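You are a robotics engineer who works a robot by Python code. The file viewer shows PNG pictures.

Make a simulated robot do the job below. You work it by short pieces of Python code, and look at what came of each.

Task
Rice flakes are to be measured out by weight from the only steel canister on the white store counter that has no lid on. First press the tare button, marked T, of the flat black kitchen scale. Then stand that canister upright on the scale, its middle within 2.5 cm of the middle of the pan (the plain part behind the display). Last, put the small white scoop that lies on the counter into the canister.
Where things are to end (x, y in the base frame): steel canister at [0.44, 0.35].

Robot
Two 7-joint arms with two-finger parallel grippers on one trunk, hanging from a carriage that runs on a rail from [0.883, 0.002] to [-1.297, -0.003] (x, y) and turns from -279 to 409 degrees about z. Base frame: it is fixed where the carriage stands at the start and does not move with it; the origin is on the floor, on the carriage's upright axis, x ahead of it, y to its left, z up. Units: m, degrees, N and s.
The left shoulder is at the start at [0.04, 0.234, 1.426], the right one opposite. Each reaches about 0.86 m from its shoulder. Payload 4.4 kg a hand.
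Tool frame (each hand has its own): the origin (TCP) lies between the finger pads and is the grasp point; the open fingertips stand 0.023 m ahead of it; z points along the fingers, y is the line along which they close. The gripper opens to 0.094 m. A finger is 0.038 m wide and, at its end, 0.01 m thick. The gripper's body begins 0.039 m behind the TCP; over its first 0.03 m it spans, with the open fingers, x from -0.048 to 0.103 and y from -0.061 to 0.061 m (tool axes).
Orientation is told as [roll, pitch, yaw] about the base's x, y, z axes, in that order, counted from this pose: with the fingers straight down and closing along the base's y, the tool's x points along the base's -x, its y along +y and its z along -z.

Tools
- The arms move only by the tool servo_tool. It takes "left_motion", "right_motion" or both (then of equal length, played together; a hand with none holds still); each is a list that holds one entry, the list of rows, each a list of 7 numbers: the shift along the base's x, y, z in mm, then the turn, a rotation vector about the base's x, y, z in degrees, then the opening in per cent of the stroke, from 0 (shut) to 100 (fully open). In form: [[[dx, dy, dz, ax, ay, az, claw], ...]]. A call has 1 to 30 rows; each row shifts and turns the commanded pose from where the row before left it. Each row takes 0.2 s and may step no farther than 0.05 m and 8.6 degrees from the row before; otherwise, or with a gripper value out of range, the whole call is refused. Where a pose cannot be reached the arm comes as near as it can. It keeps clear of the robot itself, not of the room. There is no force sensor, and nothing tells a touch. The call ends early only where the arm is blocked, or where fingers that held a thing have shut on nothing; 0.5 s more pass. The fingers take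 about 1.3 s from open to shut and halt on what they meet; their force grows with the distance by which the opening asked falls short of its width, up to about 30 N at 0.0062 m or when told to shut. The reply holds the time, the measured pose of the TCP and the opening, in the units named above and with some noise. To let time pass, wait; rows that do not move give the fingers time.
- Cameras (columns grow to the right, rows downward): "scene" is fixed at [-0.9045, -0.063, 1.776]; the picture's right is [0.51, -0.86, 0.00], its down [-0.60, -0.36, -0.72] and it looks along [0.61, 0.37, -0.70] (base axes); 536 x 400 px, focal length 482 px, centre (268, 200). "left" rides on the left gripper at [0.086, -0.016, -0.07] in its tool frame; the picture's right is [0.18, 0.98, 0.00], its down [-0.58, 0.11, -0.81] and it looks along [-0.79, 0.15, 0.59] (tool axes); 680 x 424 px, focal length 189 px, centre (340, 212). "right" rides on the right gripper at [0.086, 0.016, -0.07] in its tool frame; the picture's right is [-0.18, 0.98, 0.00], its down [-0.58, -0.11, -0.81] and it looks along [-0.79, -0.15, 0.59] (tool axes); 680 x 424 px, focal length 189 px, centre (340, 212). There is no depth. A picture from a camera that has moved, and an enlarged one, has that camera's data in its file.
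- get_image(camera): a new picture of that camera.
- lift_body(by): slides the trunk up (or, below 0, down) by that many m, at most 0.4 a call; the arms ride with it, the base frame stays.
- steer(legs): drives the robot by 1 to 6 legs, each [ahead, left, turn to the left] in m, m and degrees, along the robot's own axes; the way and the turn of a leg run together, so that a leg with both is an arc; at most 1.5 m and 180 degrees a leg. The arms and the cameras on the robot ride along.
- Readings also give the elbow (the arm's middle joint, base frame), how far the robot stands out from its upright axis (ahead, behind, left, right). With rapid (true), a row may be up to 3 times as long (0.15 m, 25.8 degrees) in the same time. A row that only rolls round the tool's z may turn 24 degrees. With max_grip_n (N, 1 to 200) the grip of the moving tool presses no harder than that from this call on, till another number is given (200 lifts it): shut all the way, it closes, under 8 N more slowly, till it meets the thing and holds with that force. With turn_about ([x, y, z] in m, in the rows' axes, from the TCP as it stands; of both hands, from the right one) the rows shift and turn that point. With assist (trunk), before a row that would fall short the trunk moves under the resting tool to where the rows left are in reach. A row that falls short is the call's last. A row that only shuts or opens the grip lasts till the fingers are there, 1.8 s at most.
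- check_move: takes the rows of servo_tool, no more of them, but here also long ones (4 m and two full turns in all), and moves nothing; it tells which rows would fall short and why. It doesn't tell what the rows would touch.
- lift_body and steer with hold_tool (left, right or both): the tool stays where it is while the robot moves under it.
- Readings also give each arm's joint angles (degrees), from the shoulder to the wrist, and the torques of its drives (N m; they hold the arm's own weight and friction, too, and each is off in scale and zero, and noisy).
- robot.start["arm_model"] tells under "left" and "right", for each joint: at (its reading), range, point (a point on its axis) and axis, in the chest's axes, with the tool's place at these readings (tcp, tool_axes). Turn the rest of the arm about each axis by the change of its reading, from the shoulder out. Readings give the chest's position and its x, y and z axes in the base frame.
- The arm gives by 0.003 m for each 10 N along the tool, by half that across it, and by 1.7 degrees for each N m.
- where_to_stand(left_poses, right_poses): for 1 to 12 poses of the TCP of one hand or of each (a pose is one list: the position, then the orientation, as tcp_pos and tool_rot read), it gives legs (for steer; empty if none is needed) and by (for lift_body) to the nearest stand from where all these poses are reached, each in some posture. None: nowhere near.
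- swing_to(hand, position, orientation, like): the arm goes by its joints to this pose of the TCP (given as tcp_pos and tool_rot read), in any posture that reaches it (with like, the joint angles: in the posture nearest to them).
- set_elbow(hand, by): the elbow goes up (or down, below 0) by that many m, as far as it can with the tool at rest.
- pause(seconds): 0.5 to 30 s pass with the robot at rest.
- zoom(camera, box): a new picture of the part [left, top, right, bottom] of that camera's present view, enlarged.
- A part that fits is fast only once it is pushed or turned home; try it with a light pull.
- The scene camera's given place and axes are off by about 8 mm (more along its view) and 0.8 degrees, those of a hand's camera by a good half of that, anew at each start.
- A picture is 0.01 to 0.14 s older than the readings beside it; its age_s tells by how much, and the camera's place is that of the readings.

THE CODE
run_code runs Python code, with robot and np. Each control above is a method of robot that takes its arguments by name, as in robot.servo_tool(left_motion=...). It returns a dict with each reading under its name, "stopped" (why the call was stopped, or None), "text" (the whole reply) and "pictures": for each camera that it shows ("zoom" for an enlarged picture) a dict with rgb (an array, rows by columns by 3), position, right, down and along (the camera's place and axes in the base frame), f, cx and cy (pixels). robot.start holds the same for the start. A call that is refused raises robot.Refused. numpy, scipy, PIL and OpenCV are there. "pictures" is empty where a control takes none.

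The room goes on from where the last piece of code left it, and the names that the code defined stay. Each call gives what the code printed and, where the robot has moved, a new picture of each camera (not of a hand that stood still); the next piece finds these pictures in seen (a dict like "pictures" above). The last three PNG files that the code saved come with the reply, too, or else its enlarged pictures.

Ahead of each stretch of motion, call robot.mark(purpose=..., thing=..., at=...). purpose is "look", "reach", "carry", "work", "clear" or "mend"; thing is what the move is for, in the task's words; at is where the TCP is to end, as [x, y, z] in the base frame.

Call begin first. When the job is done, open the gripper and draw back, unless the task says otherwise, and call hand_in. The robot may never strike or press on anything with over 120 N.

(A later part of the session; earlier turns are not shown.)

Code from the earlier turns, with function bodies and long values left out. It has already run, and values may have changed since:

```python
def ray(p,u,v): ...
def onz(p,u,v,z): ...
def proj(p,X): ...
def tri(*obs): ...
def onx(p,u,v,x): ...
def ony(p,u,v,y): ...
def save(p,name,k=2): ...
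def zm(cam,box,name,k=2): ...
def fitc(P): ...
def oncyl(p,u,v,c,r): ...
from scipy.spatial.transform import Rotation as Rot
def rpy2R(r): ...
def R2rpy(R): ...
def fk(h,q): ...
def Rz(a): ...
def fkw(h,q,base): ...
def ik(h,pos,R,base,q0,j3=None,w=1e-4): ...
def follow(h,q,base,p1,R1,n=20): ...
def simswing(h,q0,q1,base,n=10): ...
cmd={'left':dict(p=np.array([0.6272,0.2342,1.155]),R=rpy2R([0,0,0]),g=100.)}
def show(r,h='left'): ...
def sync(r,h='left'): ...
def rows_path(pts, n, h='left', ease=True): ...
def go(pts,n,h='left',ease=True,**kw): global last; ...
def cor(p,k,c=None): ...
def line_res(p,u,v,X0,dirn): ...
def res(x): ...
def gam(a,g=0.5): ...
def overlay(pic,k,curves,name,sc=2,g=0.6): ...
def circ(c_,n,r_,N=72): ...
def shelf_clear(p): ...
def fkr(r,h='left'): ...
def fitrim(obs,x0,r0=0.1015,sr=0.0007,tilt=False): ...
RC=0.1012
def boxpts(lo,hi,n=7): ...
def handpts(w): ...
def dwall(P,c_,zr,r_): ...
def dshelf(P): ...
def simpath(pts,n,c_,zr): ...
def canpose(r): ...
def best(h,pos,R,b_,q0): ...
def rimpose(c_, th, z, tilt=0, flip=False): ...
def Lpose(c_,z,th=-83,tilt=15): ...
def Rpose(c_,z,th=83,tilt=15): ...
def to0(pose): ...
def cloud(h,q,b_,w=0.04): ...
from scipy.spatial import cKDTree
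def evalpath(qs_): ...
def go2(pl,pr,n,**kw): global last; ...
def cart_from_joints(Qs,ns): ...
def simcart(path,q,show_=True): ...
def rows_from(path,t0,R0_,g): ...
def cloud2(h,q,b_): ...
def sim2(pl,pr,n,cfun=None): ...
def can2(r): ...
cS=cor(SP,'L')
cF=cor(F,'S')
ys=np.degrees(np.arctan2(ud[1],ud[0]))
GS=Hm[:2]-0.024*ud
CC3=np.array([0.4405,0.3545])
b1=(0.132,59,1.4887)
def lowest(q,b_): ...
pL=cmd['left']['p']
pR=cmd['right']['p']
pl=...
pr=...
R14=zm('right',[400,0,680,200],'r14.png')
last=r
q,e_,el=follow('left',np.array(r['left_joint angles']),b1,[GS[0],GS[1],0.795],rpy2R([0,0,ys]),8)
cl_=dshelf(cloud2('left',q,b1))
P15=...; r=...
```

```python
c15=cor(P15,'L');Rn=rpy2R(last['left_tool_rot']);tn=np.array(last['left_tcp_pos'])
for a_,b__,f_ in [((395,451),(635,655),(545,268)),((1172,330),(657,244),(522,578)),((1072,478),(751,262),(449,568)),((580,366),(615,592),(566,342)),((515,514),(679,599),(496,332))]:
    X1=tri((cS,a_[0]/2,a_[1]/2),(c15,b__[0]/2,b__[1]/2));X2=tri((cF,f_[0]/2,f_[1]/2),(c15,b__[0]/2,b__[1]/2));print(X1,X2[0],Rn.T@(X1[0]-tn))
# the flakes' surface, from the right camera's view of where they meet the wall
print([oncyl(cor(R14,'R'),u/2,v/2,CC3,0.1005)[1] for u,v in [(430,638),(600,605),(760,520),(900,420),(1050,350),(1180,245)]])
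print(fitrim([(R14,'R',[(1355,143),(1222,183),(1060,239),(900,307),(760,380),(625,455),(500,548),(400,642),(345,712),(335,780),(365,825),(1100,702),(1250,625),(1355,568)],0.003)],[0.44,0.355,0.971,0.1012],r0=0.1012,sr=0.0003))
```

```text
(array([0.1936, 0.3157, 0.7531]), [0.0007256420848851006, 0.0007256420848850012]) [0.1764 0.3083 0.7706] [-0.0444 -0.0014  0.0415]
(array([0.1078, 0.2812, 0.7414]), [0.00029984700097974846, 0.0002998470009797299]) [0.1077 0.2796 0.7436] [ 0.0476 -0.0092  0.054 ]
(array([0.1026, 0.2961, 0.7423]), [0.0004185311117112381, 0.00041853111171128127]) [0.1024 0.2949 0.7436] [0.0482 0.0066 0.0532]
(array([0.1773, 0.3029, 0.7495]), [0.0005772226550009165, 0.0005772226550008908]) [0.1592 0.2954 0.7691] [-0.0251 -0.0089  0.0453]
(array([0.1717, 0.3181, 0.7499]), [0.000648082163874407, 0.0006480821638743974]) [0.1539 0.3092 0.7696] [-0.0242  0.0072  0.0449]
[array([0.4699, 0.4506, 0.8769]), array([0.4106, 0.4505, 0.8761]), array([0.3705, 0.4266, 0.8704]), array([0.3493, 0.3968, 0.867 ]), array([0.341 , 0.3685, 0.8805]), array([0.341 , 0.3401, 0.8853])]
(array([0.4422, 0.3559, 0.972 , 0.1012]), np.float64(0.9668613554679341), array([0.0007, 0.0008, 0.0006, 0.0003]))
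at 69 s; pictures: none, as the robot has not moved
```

```python
robot.mark(purpose='reach',thing='small white scoop',at=[0.152,0.303,0.764])
r=go([(cmd['left']['p']+[0.0005,-0.0005,-0.0312],rpy2R([0,0,ys]),34)],4)
r=robot.servo_tool(left_motion=[[[0,0,0,0,0,0,0]]],max_grip_n=15);last=r;show(r);cmd['left']['g']=0
P16=zm('left',[200,0,480,260],'p15.png');S16=zm('scene',[290,150,390,225],'s15.png')
scoopT=np.r_[boxpts([-0.025,-0.009,0.014],[0.05,0.009,0.025]),boxpts([-0.065,-0.02,0.01],[-0.025,0.02,0.026])]
def sim3(pts,n):
    rows,W=rows_path(pts,n);q=np.array(last['left_joint angles']);print('max row',np.linalg.norm(np.array(rows)[:,:3],axis=1).max())
    for w_ in W:
        R=Rot.from_rotvec(w_[3:6]).as_matrix()@cmd['left']['R'];q,e_,el=ik('left',w_[:3],R,b1,q,w=1e-3)
        hp=handpts(0.03);hp['cam']=boxpts([-.018]*3,[.018]*3)+[0.089,-0.016,-0.072];hp['scoop']=scoopT
        print(w_[:3].round(3),q.round(0),round(e_,4),[round(float(dwall(v@R.T+w_[:3],CC3,0.972,0.099)),3) for v in hp.values()],'sh',round(dshelf(cloud2('left',q,b1)),3),'R',TR.query(cloud('left',q,b1))[0].min().round(3))
b1=(0.1335,59,1.4867);CC3=np.array([0.4412,0.355]);TR=cKDTree(cloud('right',np.array(last['right_joint angles']),b1))
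pd=[([0.16,0.302,0.83],rpy2R([0,0,ys]),0),([0.245,0.298,0.99],rpy2R([10,0,16]),0),([0.33,0.308,1.022],rpy2R([16,0,15]),0),([0.425,0.33,1.018],rpy2R([17,0,15]),0)]
sim3(pd+[([0.436,0.345,0.975],rpy2R([15,5,15]),0),([0.44,0.352,0.915],rpy2R([12,10,15]),0)],18)
```

```text
stopped None t 70.3 | tcp [0.1508, 0.3016, 0.7645] [0.3, 0.0, 16.7] w 0.0321 
 q [-0.1, 14.2, -45.3, 69.1, 11.1, -59.3, -1.8] tau [7.04, -0.34, 2.01, 10.07, -0.33, 0.04, -0.07] 
 elbow [-0.0973, 0.2092, 1.1192] chest [0.1337, 0.0003, 1.4867] [0.1328, 0.0025, 59.0]
stopped None t 71.5 | tcp [0.1506, 0.3017, 0.7646] [0.4, 0.0, 16.7] w 0.0172 
 q [-0.1, 14.2, -45.3, 69.1, 11.0, -59.3, -1.7] tau [6.33, -1.02, 3.22, 10.15, -0.38, 0.18, -0.19] 
 elbow [-0.0973, 0.2092, 1.1192] chest [0.1337, 0.0003, 1.4867] [0.1328, 0.0025, 59.0]
max row 50.972247637819926
[0.153 0.301 0.764] [  0.  14. -45.  69.  12. -59.  -2.] 0.0 [0.177, 0.173, 0.162, 0.263, 0.128] sh 0.084 R 0.418
[0.154 0.301 0.778] [ -1.  15. -45.  73.  12. -62.  -1.] 0.0 [0.177, 0.173, 0.162, 0.263, 0.127] sh 0.084 R 0.412
[0.156 0.302 0.799] [ -2.  17. -45.  78.  12. -66.  -1.] 0.0 [0.175, 0.171, 0.16, 0.261, 0.125] sh 0.083 R 0.404
[0.159 0.302 0.824] [ -2.  18. -45.  85.  12. -71.   0.] 0.0 [0.171, 0.167, 0.156, 0.257, 0.122] sh 0.082 R 0.395
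[0.165 0.302 0.853] [ -3.  19. -44.  91.  12. -76.   1.] 0.0 [0.166, 0.162, 0.151, 0.252, 0.116] sh 0.081 R 0.383
[0.176 0.301 0.886] [ -2.  19. -44.  97.  10. -82.   3.] 0.0 [0.155, 0.152, 0.141, 0.242, 0.106] sh 0.07 R 0.367
[0.192 0.3   0.922] [ -1.  18. -45. 102.   8. -89.   4.] 0.0 [0.139, 0.137, 0.126, 0.227, 0.091] sh 0.043 R 0.347
[0.213 0.299 0.956] [  1.  16. -47. 106.   5. -96.   6.] 0.0 [0.118, 0.117, 0.108, 0.21, 0.071] sh 0.038 R 0.321
[0.238 0.298 0.984] [   3.   13.  -49.  108.    2. -101.    6.] 0.0 [0.094, 0.093, 0.096, 0.194, 0.047] sh 0.042 R 0.293
[0.269 0.299 1.005] [   7.    9.  -51.  106.   -1. -105.    7.] 0.0 [0.065, 0.064, 0.087, 0.176, 0.018] sh 0.038 R 0.261
[0.309 0.305 1.02 ] [  11.    4.  -53.  101.   -4. -107.    7.] 0.0 [0.037, 0.033, 0.08, 0.151, 0.017] sh 0.026 R 0.22
[0.353 0.312 1.022] [  16.   -1.  -53.   93.   -5. -106.    7.] 0.0 [0.032, 0.021, 0.072, 0.123, 0.023] sh 0.021 R 0.177
[0.403 0.322 1.02 ] [  21.   -7.  -53.   82.   -5. -103.    7.] 0.0 [0.046, 0.03, 0.07, 0.097, 0.022] sh 0.016 R 0.128
[0.427 0.332 1.016] [  24.  -10.  -52.   75.   -4. -100.    7.] 0.0 [0.066, 0.049, 0.066, 0.087, 0.032] sh 0.018 R 0.104
[0.434 0.342 0.989] [ 26. -12. -51.  65.  -2. -96.   6.] 0.0 [0.063, 0.051, 0.043, 0.064, 0.036] sh 0.013 R 0.091
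[0.437 0.347 0.963] [ 28. -15. -50.  56.  -1. -92.   5.] 0.0 [0.064, 0.053, 0.027, 0.043, 0.037] sh 0.01 R 0.083
[0.439 0.35  0.943] [ 30. -17. -49.  47.  -0. -88.   4.] 0.0 [0.064, 0.053, 0.023, 0.027, 0.036] sh 0.012 R 0.078
[0.44  0.352 0.926] [ 32. -19. -49.  39.   1. -84.   4.] 0.0 [0.063, 0.054, 0.019, 0.014, 0.035] sh 0.025 R 0.078
[0.44  0.352 0.915] [ 33. -20. -48.  33.   1. -81.   4.] 0.0 [0.063, 0.054, 0.017, 0.005, 0.035] sh 0.025 R 0.08
at 72 s; pictures: scene, left, p15.png, s15.png
```

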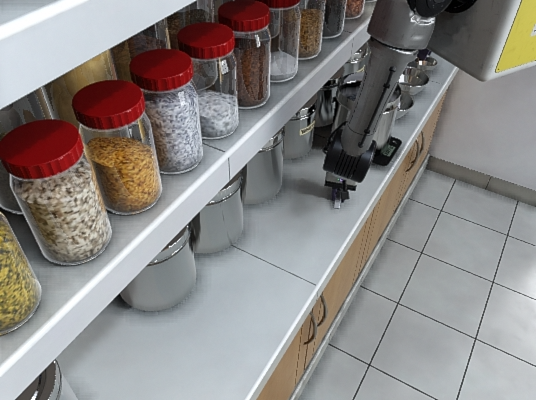

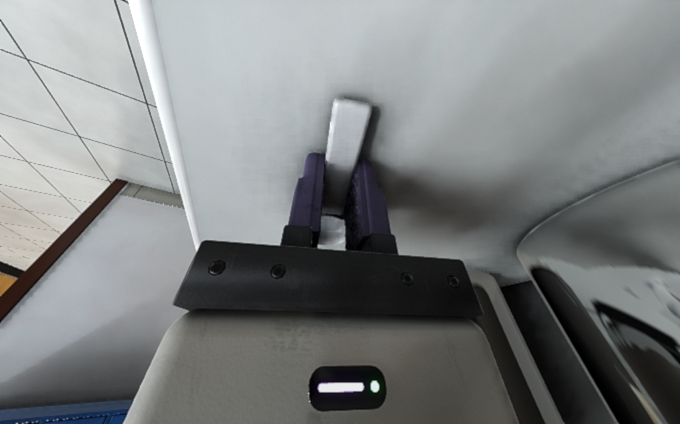

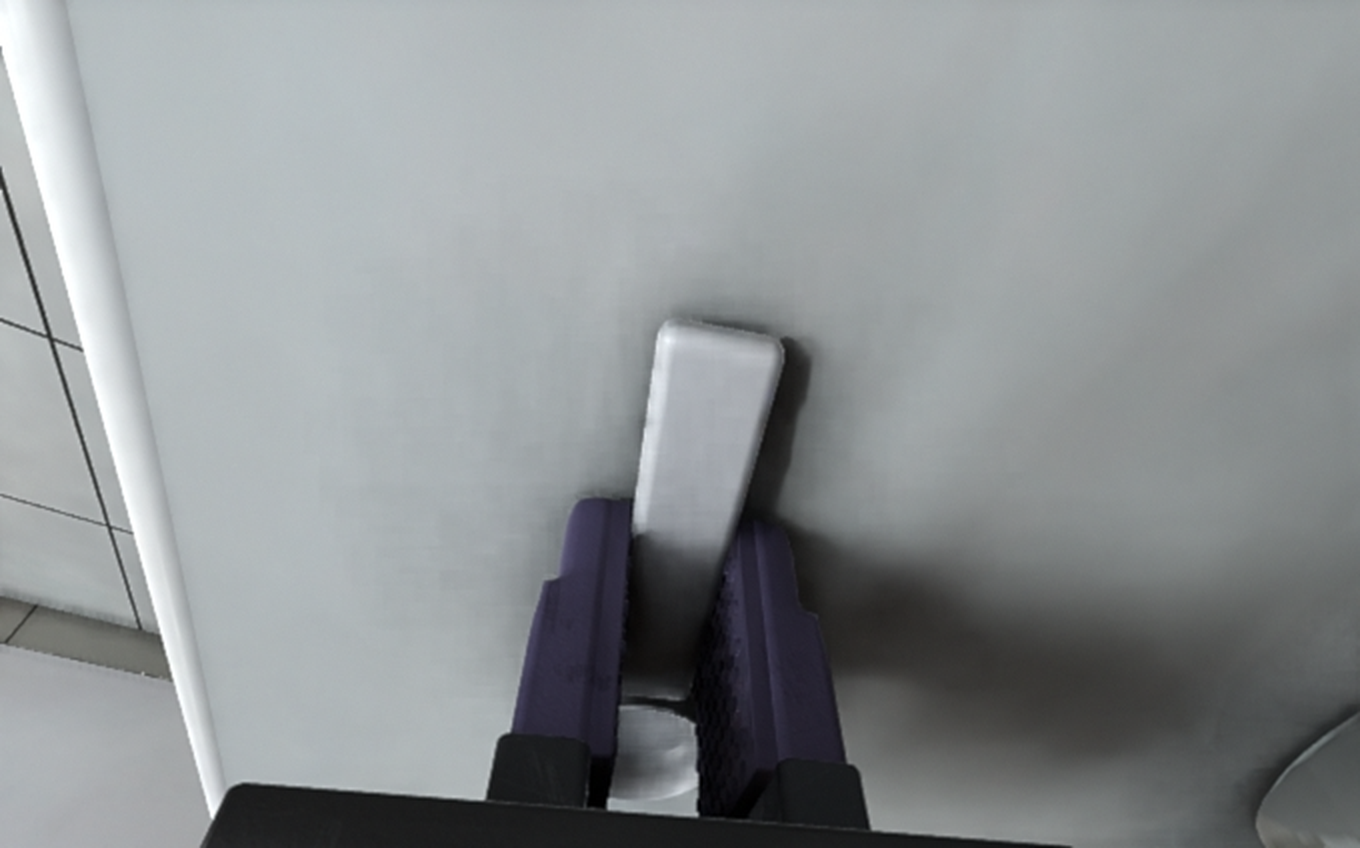

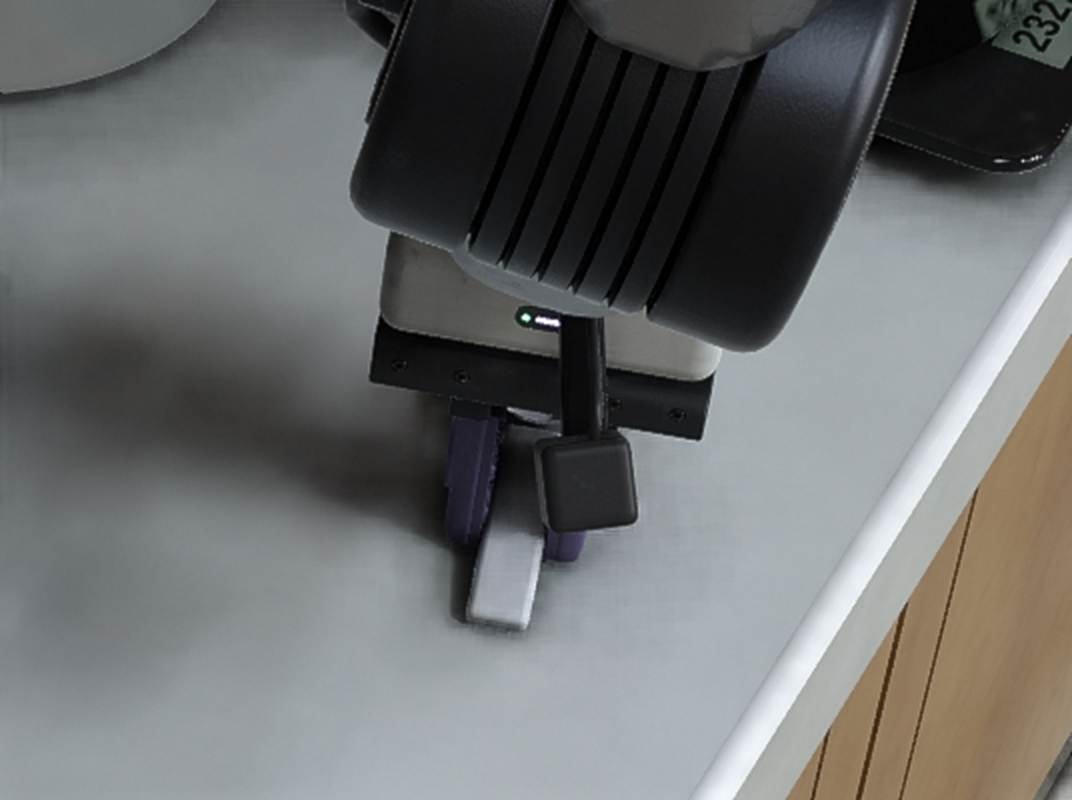

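```python
pd=[([0.158,0.30,0.83],rpy2R([0,0,ys]),0),([0.235,0.29,0.995],rpy2R([10,0,14]),0),([0.32,0.298,1.025],rpy2R([16,3,10]),0),([0.435,0.328,1.018],rpy2R([18,8,5]),0)]
sim3(pd,16)
rows,_=rows_path(pd,17);ck=robot.check_move(left_motion=[rows])['text'];print(ck)
```

```text
max row 40.31114880042903
[0.153 0.301 0.764] [  0.  14. -45.  69.  12. -59.  -2.] 0.0 [0.177, 0.173, 0.162, 0.263, 0.128] sh 0.084 R 0.418
[0.154 0.301 0.778] [ -1.  15. -45.  73.  12. -62.  -1.] 0.0 [0.177, 0.173, 0.162, 0.263, 0.127] sh 0.084 R 0.413
[0.155 0.301 0.799] [ -2.  17. -45.  79.  12. -66.  -1.] 0.0 [0.176, 0.172, 0.161, 0.262, 0.126] sh 0.084 R 0.405
[0.157 0.3   0.825] [ -3.  18. -45.  85.  12. -71.   0.] 0.0 [0.173, 0.17, 0.159, 0.26, 0.124] sh 0.083 R 0.396
[0.162 0.299 0.855] [ -3.  19. -44.  92.  11. -76.   1.] 0.0 [0.169, 0.165, 0.154, 0.255, 0.119] sh 0.083 R 0.385
[0.172 0.297 0.89 ] [ -3.  19. -45.  98.  10. -82.   3.] 0.0 [0.159, 0.157, 0.146, 0.247, 0.111] sh 0.068 R 0.371
[0.186 0.294 0.927] [ -2.  19. -46. 104.   7. -89.   4.] 0.0 [0.145, 0.144, 0.133, 0.234, 0.098] sh 0.045 R 0.352
[0.206 0.292 0.962] [ -1.  17. -47. 109.   4. -96.   5.] 0.0 [0.126, 0.126, 0.119, 0.22, 0.08] sh 0.044 R 0.329
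[0.228 0.29  0.989] [   2.   14.  -49.  110.    2. -102.    5.] 0.0 [0.104, 0.105, 0.11, 0.207, 0.058] sh 0.05 R 0.304
[0.256 0.291 1.007] [   6.   11.  -52.  109.   -1. -106.    5.] 0.0 [0.079, 0.081, 0.1, 0.191, 0.033] sh 0.042 R 0.275
[0.292 0.294 1.021] [  10.    6.  -54.  105.   -3. -109.    4.] 0.0 [0.051, 0.052, 0.091, 0.169, 0.017] sh 0.035 R 0.239
[0.326 0.299 1.025] [  14.    2.  -55.   99.   -4. -110.    3.] 0.0 [0.035, 0.03, 0.082, 0.147, 0.02] sh 0.032 R 0.202
[0.357 0.305 1.025] [  17.   -2.  -56.   92.   -4. -109.    2.] 0.0 [0.036, 0.023, 0.074, 0.128, 0.025] sh 0.029 R 0.17
[0.384 0.312 1.024] [  21.   -5.  -56.   85.   -3. -108.    1.] 0.0 [0.039, 0.024, 0.07, 0.114, 0.028] sh 0.025 R 0.141
[0.406 0.318 1.022] [  23.   -8.  -56.   79.   -3. -106.   -0.] 0.0 [0.052, 0.031, 0.067, 0.105, 0.03] sh 0.022 R 0.117
[0.423 0.324 1.02 ] [  26.  -10.  -56.   74.   -3. -104.   -1.] 0.0 [0.066, 0.042, 0.064, 0.099, 0.034] sh 0.019 R 0.098
[0.435 0.328 1.018] [  27.  -12.  -56.   70.   -2. -103.   -2.] 0.0 [0.076, 0.05, 0.062, 0.097, 0.036] sh 0.017 R 0.086
every row is in reach
at 72 s; pictures: scene
```

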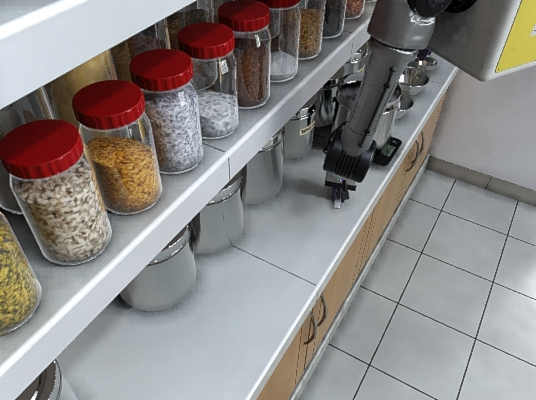

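```python
pd=[([0.158,0.299,0.83],rpy2R([0,0,ys]),0),([0.238,0.283,0.995],rpy2R([10,-3,15]),0),([0.325,0.288,1.022],rpy2R([16,-2,13]),0),([0.435,0.318,1.014],rpy2R([18,6,10]),0)]
robot.mark(purpose='carry',thing='small white scoop',at=[0.445,0.35,0.92])
r=go(pd,16);print(dshelf(cloud2('left',np.array(r['left_joint angles']),b1)))
P17=robot.get_image(camera='left')['pictures']['left']
overlay(P17,'L',[(circ([*CC3,0.972],[0,0,1],RC),'red'),(circ([*CC3,0.877],[0,0,1],RC),'yellow')],'p17.png')
S17=zm('scene',[300,0,460,170],'s17.png')
```

```text
stopped None t 75.2 | tcp [0.4336, 0.3182, 1.014] [18.2, 5.8, 10.1] w 0.0173 
 q [26.7, -11.8, -57.0, 70.0, -1.4, -102.2, 5.2] tau [14.66, -11.31, 4.14, 12.07, -0.66, 0.23, -0.17] 
 elbow [0.1319, 0.2544, 1.1733] chest [0.1336, 0.0004, 1.4871] [0.1328, 0.0025, 59.0]
0.0235262734377644
at 75 s; pictures: scene, left, p17.png, s17.png
```

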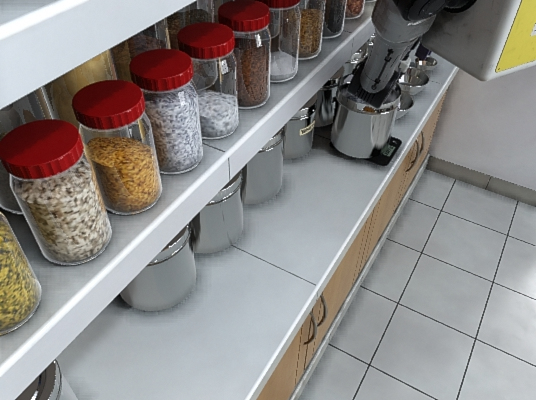

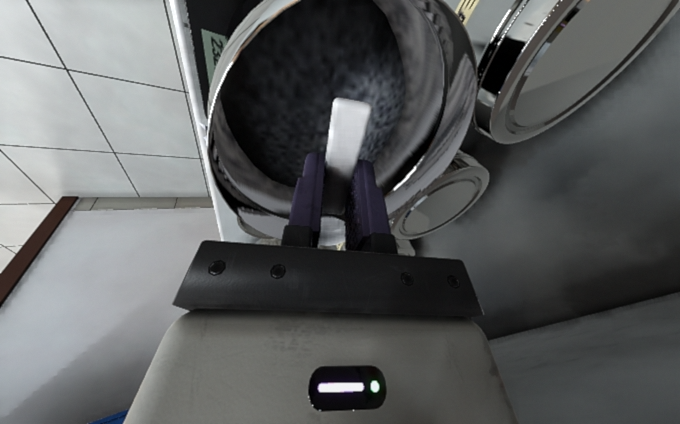

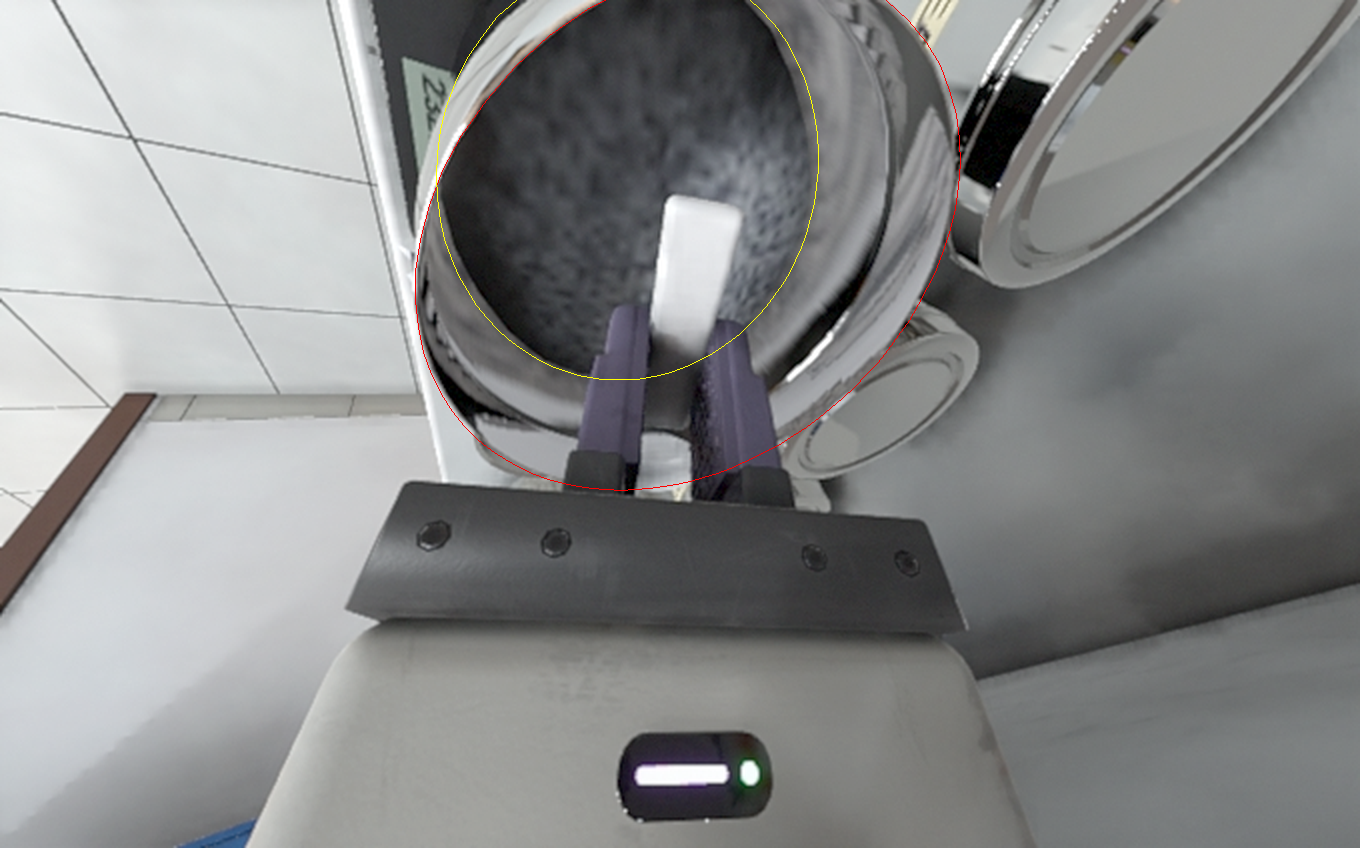

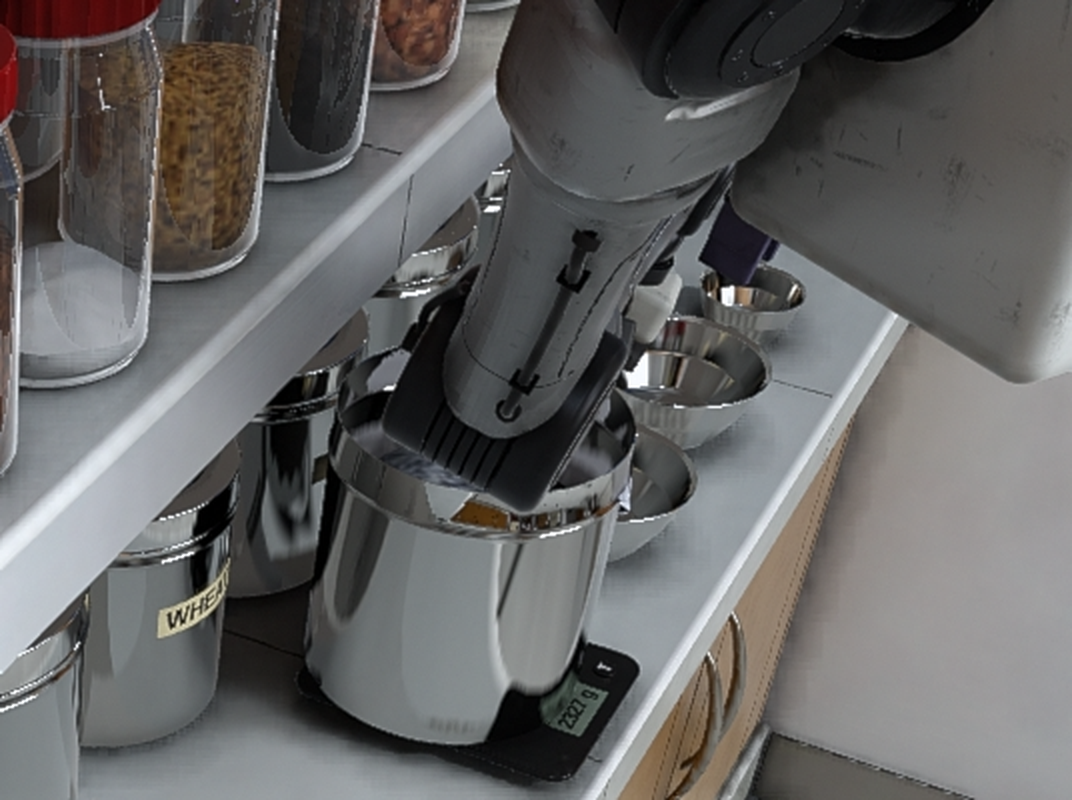

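```python
F17=robot.zoom(camera='left',box=[200,0,440,190])['pictures']['zoom']
sv=cmd['left']['p'].copy();b1s=b1
b1=(0.1335,59,1.4871-0.04);cmd['left']['p']=sv+[0,0,-0.04];TR=cKDTree(cloud('right',np.array(last['right_joint angles']),b1))
pe=[([0.44,0.338,0.957],rpy2R([16,9,8]),0),([0.445,0.35,0.925],rpy2R([12,12,8]),0)]
sim3(pe,7);print(dwall(cloud('right',np.array(last['right_joint angles']),b1),CC3,0.972,RC))
cmd['left']['p']=sv
```

```text
max row 11.373612996262393
[0.435 0.318 0.974] [  27.  -12.  -57.   70.   -1. -102.    5.] 0.0 [0.062, 0.026, 0.019, 0.053, 0.024] sh 0.036 R 0.087
[0.436 0.322 0.971] [  27.  -12.  -57.   69.   -1. -102.    4.] 0.0 [0.066, 0.03, 0.016, 0.05, 0.027] sh 0.034 R 0.085
[0.438 0.329 0.966] [  28.  -12.  -56.   66.    0. -101.    3.] 0.0 [0.07, 0.036, 0.013, 0.045, 0.03] sh 0.031 R 0.082
[0.44  0.337 0.959] [ 29. -13. -56.  63.   1. -99.   1.] 0.0 [0.071, 0.041, 0.013, 0.04, 0.032] sh 0.027 R 0.078
[0.442 0.343 0.949] [ 30. -14. -55.  58.   2. -98.   0.] 0.0 [0.07, 0.044, 0.015, 0.034, 0.032] sh 0.022 R 0.074
[0.443 0.347 0.939] [ 31. -15. -54.  54.   3. -96.  -1.] 0.0 [0.069, 0.046, 0.015, 0.028, 0.032] sh 0.019 R 0.07
[0.444 0.349 0.93 ] [ 32. -16. -53.  50.   4. -94.  -1.] 0.0 [0.066, 0.048, 0.014, 0.022, 0.032] sh 0.017 R 0.068
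[0.445 0.35  0.925] [ 33. -17. -53.  48.   5. -93.  -1.] 0.0 [0.065, 0.048, 0.013, 0.018, 0.031] sh 0.016 R 0.067
0.08531253926083653
at 75 s; pictures: 163_zoom.png
```

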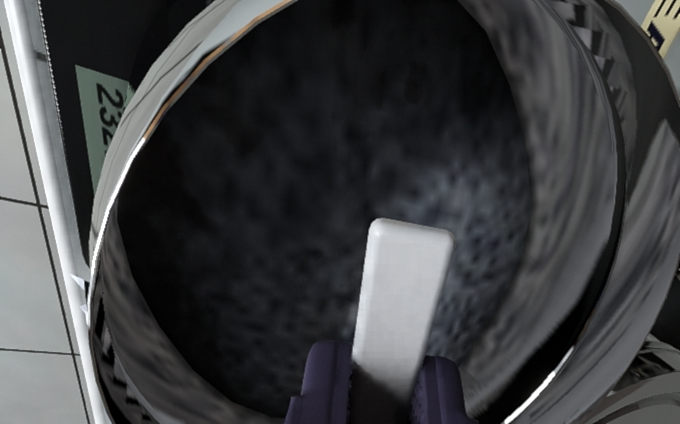

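```python
robot.mark(purpose='carry',thing='small white scoop',at=[0.445,0.35,0.92])
r=robot.lift_body(by=-0.037);last=r;show(r);sync(r)
b1=(0.1335,59,r['chest position'][2])
r=go([([0.44,0.338,0.959],rpy2R([16,8,8]),0),([0.445,0.35,0.935],rpy2R([13,10,8]),0)],5)
F18=robot.get_image(camera='left')['pictures']['left'];save(dict(rgb=gam(F18['rgb'])),'f18.png')
S18=zm('scene',[320,70,430,170],'s18.png')
from scipy.ndimage import map_coordinates,gaussian_filter
def patch(pic,c_,z):
    g=np.mgrid[-0.02:0.02:41j,-0.02:0.02:41j].reshape(2,-1).T+c_;uv=proj(cor(pic,'L'),np.c_[g,np.full(len(g),z)])
    a_=np.log(map_coordinates(pic['rgb'].mean(2),[uv[:,1]-.5,uv[:,0]-.5],order=1).reshape(41,41)+3);a_=gaussian_filter(a_,1)-gaussian_filter(a_,5);return (a_-a_.mean())/a_.std()
for c_ in [(0.41,0.33),(0.41,0.37),(0.44,0.31),(0.43,0.41),(0.48,0.31),(0.46,0.42)]:
    zs_=np.arange(0.85,0.92,0.002);sc_=[(patch(F17,c_,z)*patch(F18,c_,z)).mean() for z in zs_];print(c_,zs_[np.argmax(sc_)].round(3),round(max(sc_),2))
print('lowest scoop point',(scoopT@rpy2R(r['left_tool_rot']).T+r['left_tcp_pos'])[:,2].min())
```

```text
stopped None t 76.2 | tcp [0.4344, 0.3191, 0.9772] [18.0, 6.2, 10.1] w 0.0173 
 q [26.9, -12.1, -56.7, 69.7, -1.3, -102.6, 4.9] tau [14.64, -10.84, 3.98, 11.82, -0.56, 0.14, -0.14] 
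 elbow [0.1337, 0.257, 1.1344] chest [0.1325, -0.0004, 1.4493] [0.1328, 0.0025, 59.0]
stopped None t 77.7 | tcp [0.4462, 0.3489, 0.9349] [13.4, 10.0, 7.7] w 0.0173 
 q [33.2, -14.4, -56.9, 52.2, 7.3, -93.1, 1.3] tau [17.63, -10.73, 3.85, 11.51, -0.6, 0.01, -0.07] 
 elbow [0.1608, 0.2762, 1.1612] chest [0.1324, -0.0005, 1.4492] [0.1328, 0.0025, 59.0]
(0.41, 0.33) 0.886 0.82
(0.41, 0.37) 0.888 0.43
(0.44, 0.31) 0.886 0.88
(0.43, 0.41) 0.89 0.27
(0.48, 0.31) 0.88 0.85
(0.46, 0.42) 0.882 0.38
lowest scoop point 0.8941403979126413
at 78 s; pictures: scene, right, left, f18.png, s18.png
```

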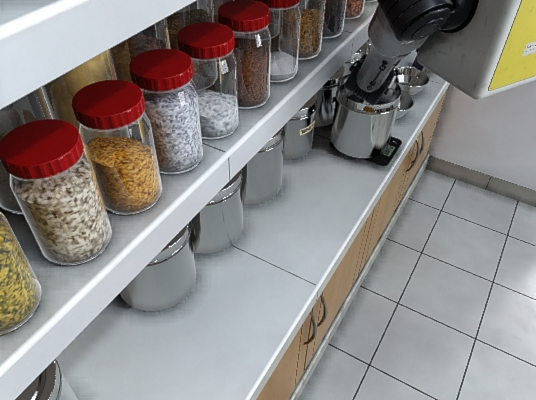

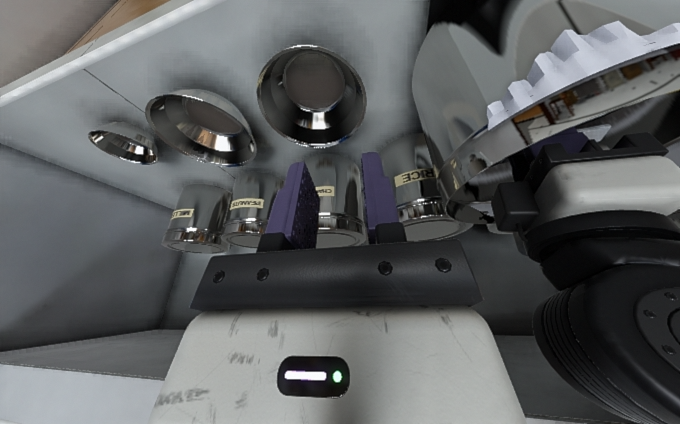

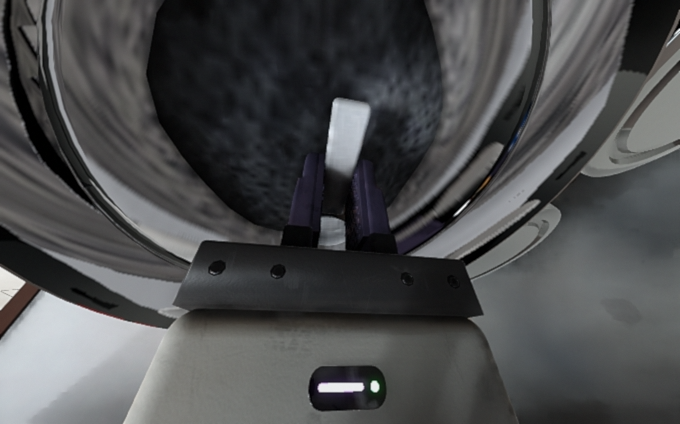

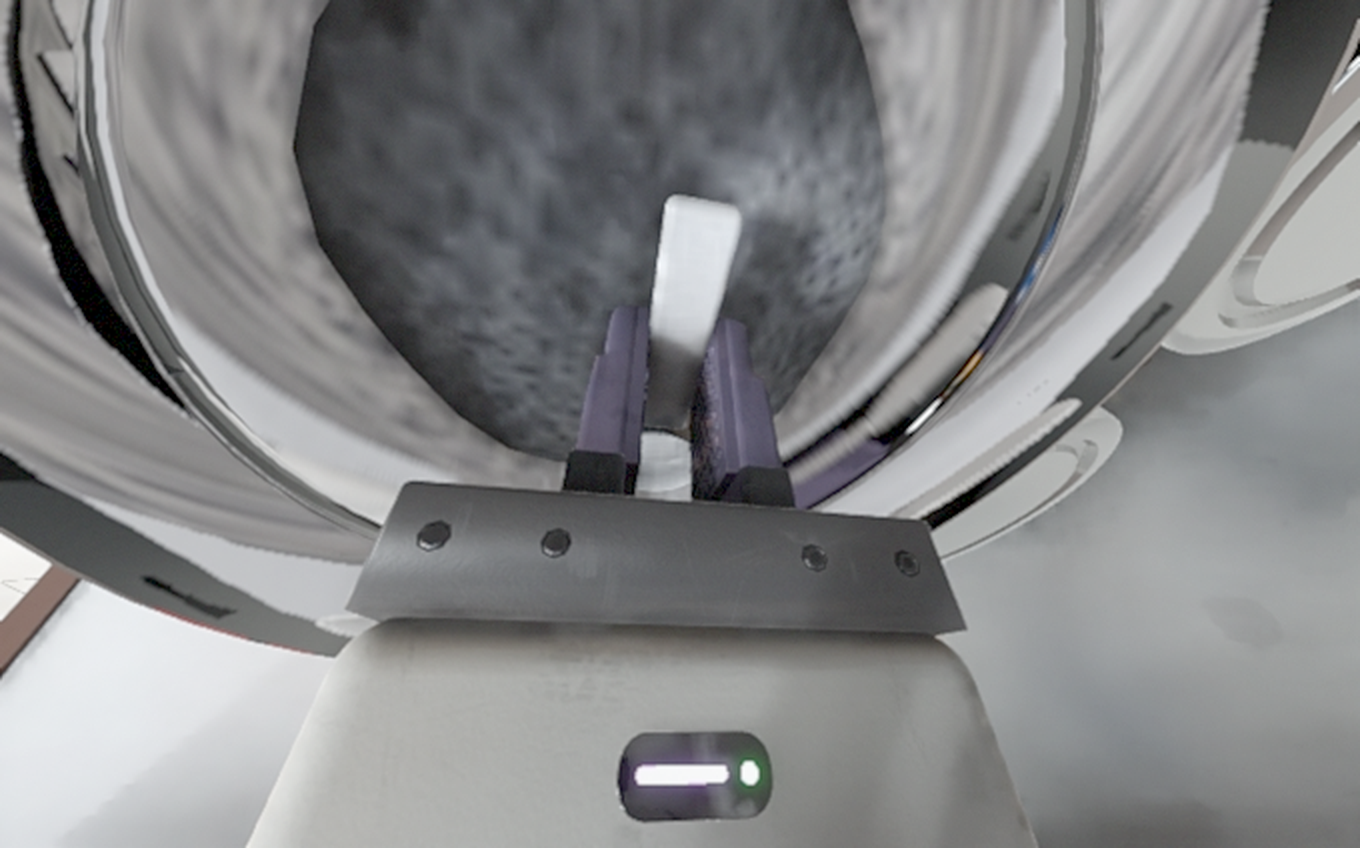

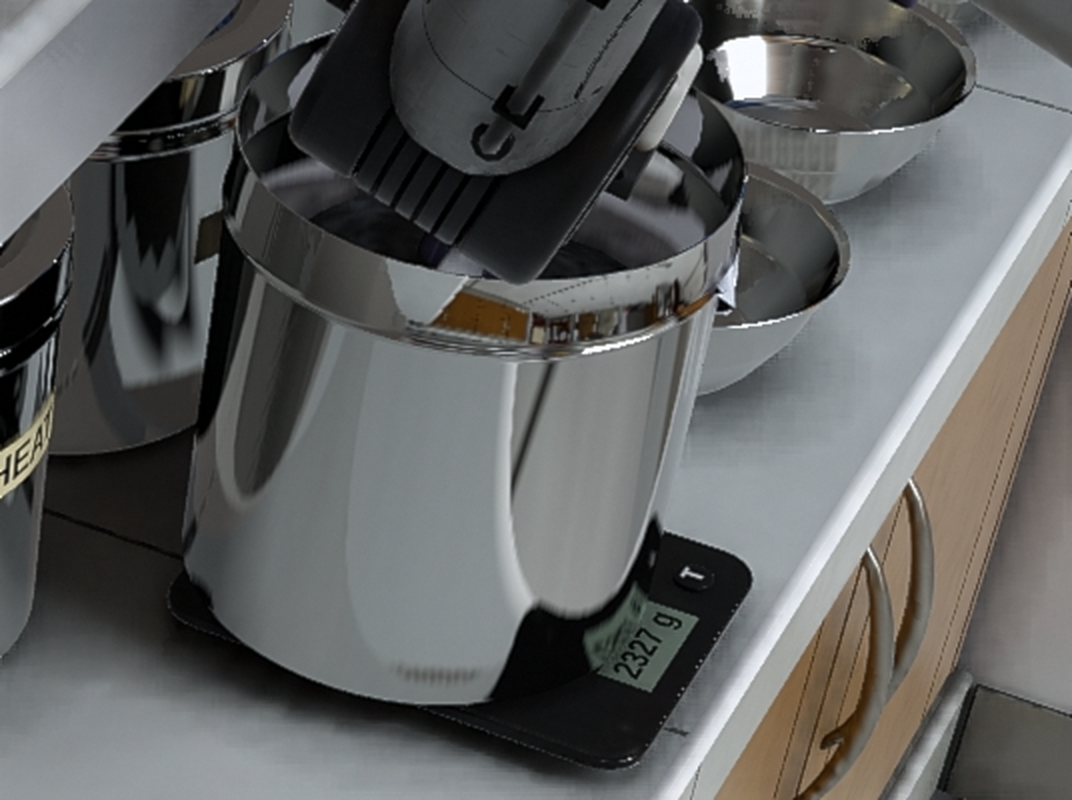

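```python
robot.mark(purpose='carry',thing='small white scoop',at=[0.446,0.349,0.921])
try:
    r=robot.lift_body(by=-0.014);last=r;show(r);sync(r)
except robot.Refused as ex:print(ex)
R=rpy2R(last['left_tool_rot']);hp=handpts(0.03);hp['cam']=boxpts([-.018]*3,[.018]*3)+[0.089,-0.016,-0.072]
print({k:round(float(dwall(v@R.T+last['left_tcp_pos'],CC3,0.972,0.099)),3) for k,v in hp.items()})
F19=robot.get_image(camera='left')['pictures']['left'];save(dict(rgb=gam(F19['rgb'])),'f18.png')
S19=zm('scene',[320,70,430,170],'s18.png')
```

```text
stopped None t 78.5 | tcp [0.4456, 0.3494, 0.9227] [13.4, 9.8, 7.9] w 0.0173 
 q [33.0, -14.3, -56.9, 52.3, 7.2, -93.2, 1.3] tau [17.89, -10.86, 3.4, 11.42, -0.7, 0.12, -0.11] 
 elbow [0.1626, 0.2714, 1.1474] chest [0.1327, 0.0005, 1.4366] [0.1328, 0.0025, 59.0]
{'inner': 0.066, 'outer': 0.047, 'body': 0.012, 'cam': 0.011}
at 79 s; pictures: scene, right, left, f18.png, s18.png
```

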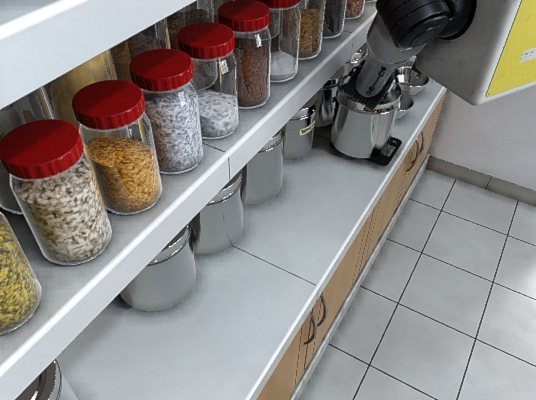

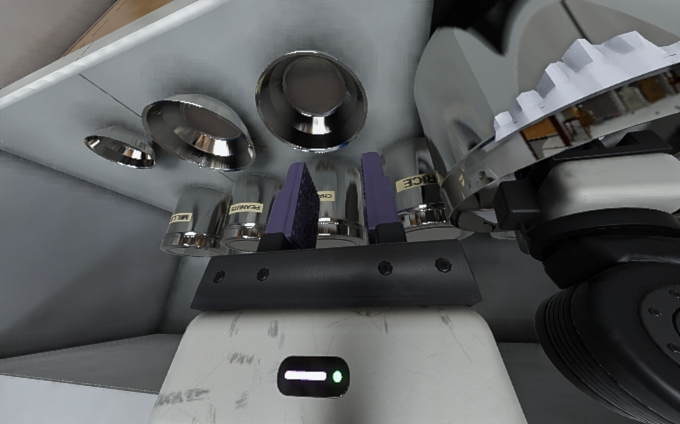

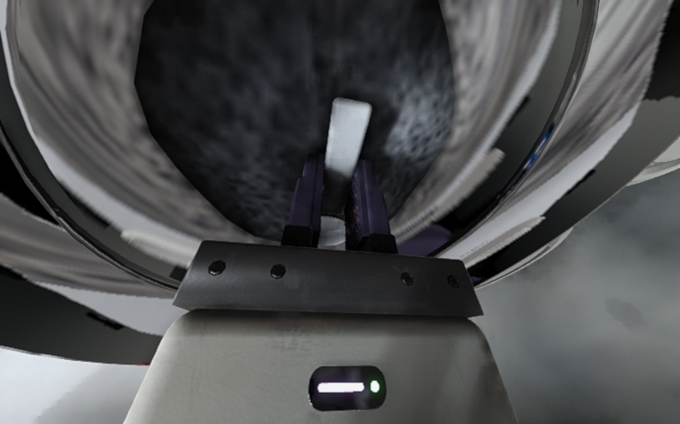

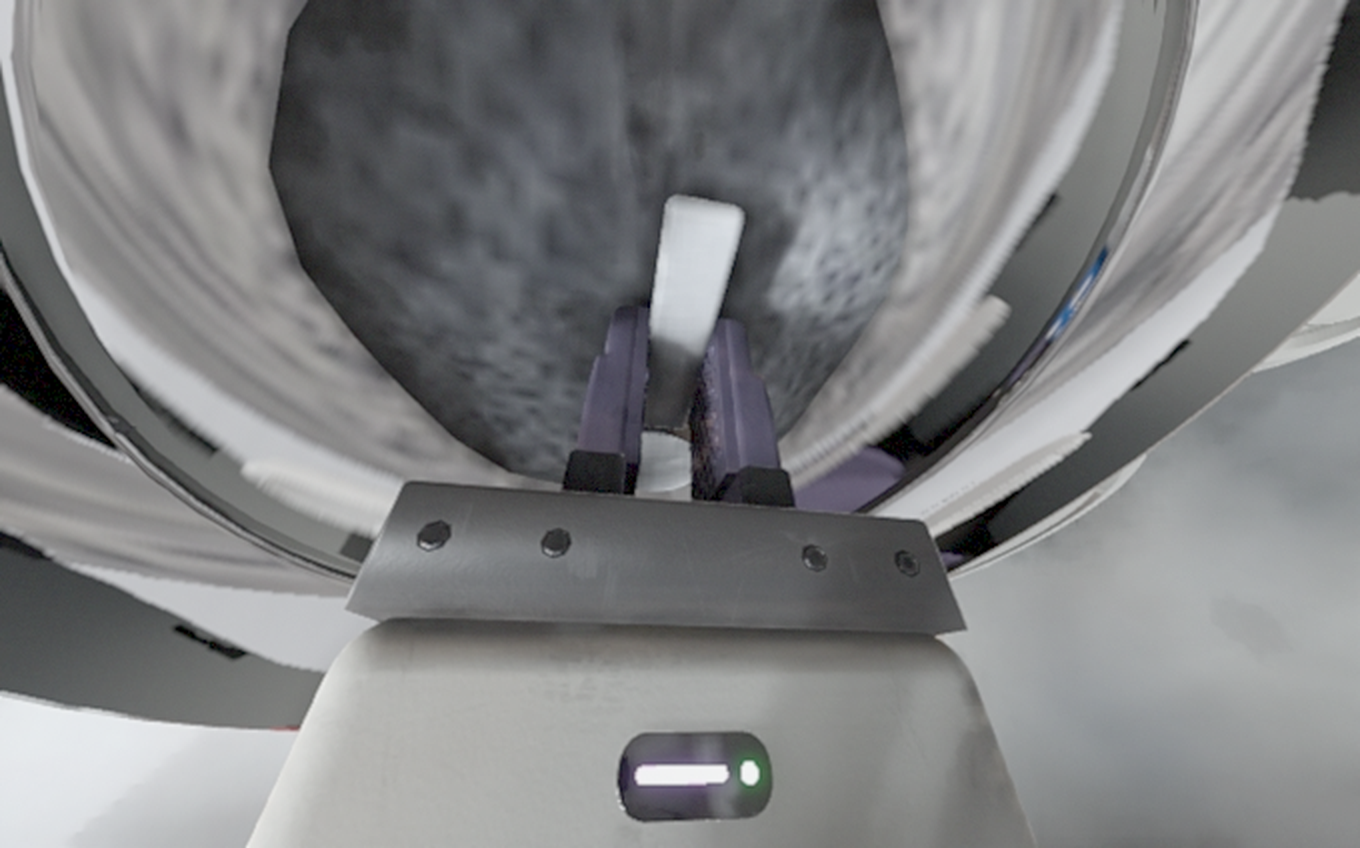

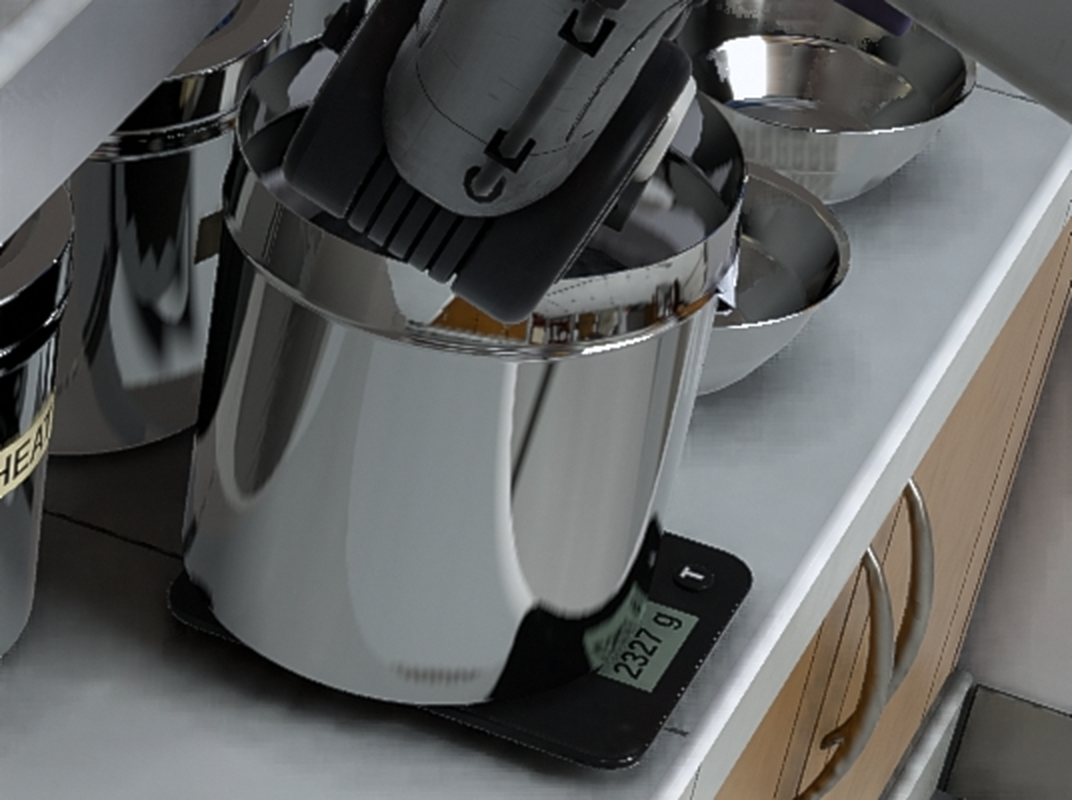

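```python
robot.mark(purpose='clear',thing='small white scoop',at=[0.42,0.24,1.04])
r=robot.servo_tool(left_motion=[[[0,0,0,0,0,0,45]]],max_grip_n=200);last=r;show(r);sync(r);cmd['left']['g']=45
b1=(0.1327,59,r['chest position'][2]);TR=cKDTree(cloud('right',np.array(last['right_joint angles']),b1))
scoopT=boxpts([-0.019,-0.035,0],[0.019,0.035,0.023])
pf=[([0.446,0.336,0.965],rpy2R([16,4,8]),45),([0.444,0.305,1.015],rpy2R([18,-6,10]),45),([0.435,0.235,1.04],rpy2R([16,-14,14]),45)]
sim3(pf,9)
F20=robot.get_image(camera='left')['pictures']['left'];save(dict(rgb=gam(F20['rgb'])),'f18.png')
S20=zm('scene',[320,70,430,170],'s18.png')
```

```text
stopped None t 79.5 | tcp [0.4454, 0.3495, 0.9227] [12.9, 9.7, 7.9] w 0.0421 
 q [32.9, -14.1, -56.7, 52.6, 7.5, -93.0, 1.1] tau [18.98, -10.76, 3.04, 11.4, -0.51, -0.02, -0.05] 
 elbow [0.1605, 0.2742, 1.147] chest [0.1326, 0.0004, 1.4366] [0.1328, 0.0025, 59.0]
max row 26.269700118581618
[0.445 0.35  0.923] [ 33. -14. -57.  53.   7. -93.   1.] 0.0 [0.066, 0.048, 0.012, 0.011, 0.054] sh 0.013 R 0.072
[0.446 0.347 0.932] [ 32. -13. -57.  56.   7. -95.   2.] 0.0 [0.068, 0.046, 0.013, 0.018, 0.052] sh 0.016 R 0.074
[0.446 0.342 0.949] [ 31. -12. -58.  62.   6. -97.   3.] 0.0 [0.072, 0.042, 0.013, 0.029, 0.048] sh 0.016 R 0.079
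[0.446 0.334 0.969] [ 30. -11. -58.  69.   4. -99.   5.] 0.0 [0.076, 0.041, 0.019, 0.044, 0.041] sh 0.016 R 0.087
[0.445 0.323 0.993] [  29.   -9.  -59.   77.    2. -101.    7.] 0.0 [0.076, 0.038, 0.041, 0.061, 0.032] sh 0.021 R 0.093
[0.444 0.308 1.013] [  27.   -9.  -60.   83.    0. -102.   10.] 0.0 [0.068, 0.033, 0.061, 0.079, 0.024] sh 0.029 R 0.097
[0.442 0.288 1.025] [  25.   -8.  -60.   88.   -1. -103.   13.] 0.0 [0.057, 0.025, 0.078, 0.095, 0.019] sh 0.041 R 0.098
[0.439 0.266 1.034] [  23.   -9.  -62.   92.   -3. -104.   16.] 0.0 [0.048, 0.031, 0.093, 0.108, 0.031] sh 0.054 R 0.1
[0.437 0.247 1.039] [  21.   -9.  -63.   94.   -5. -104.   18.] 0.0 [0.045, 0.042, 0.102, 0.119, 0.041] sh 0.065 R 0.105
[0.435 0.235 1.04 ] [  20.   -9.  -64.   95.   -6. -105.   19.] 0.0 [0.047, 0.05, 0.107, 0.126, 0.046] sh 0.071 R 0.109
at 80 s; pictures: scene, left, f18.png, s18.png
```

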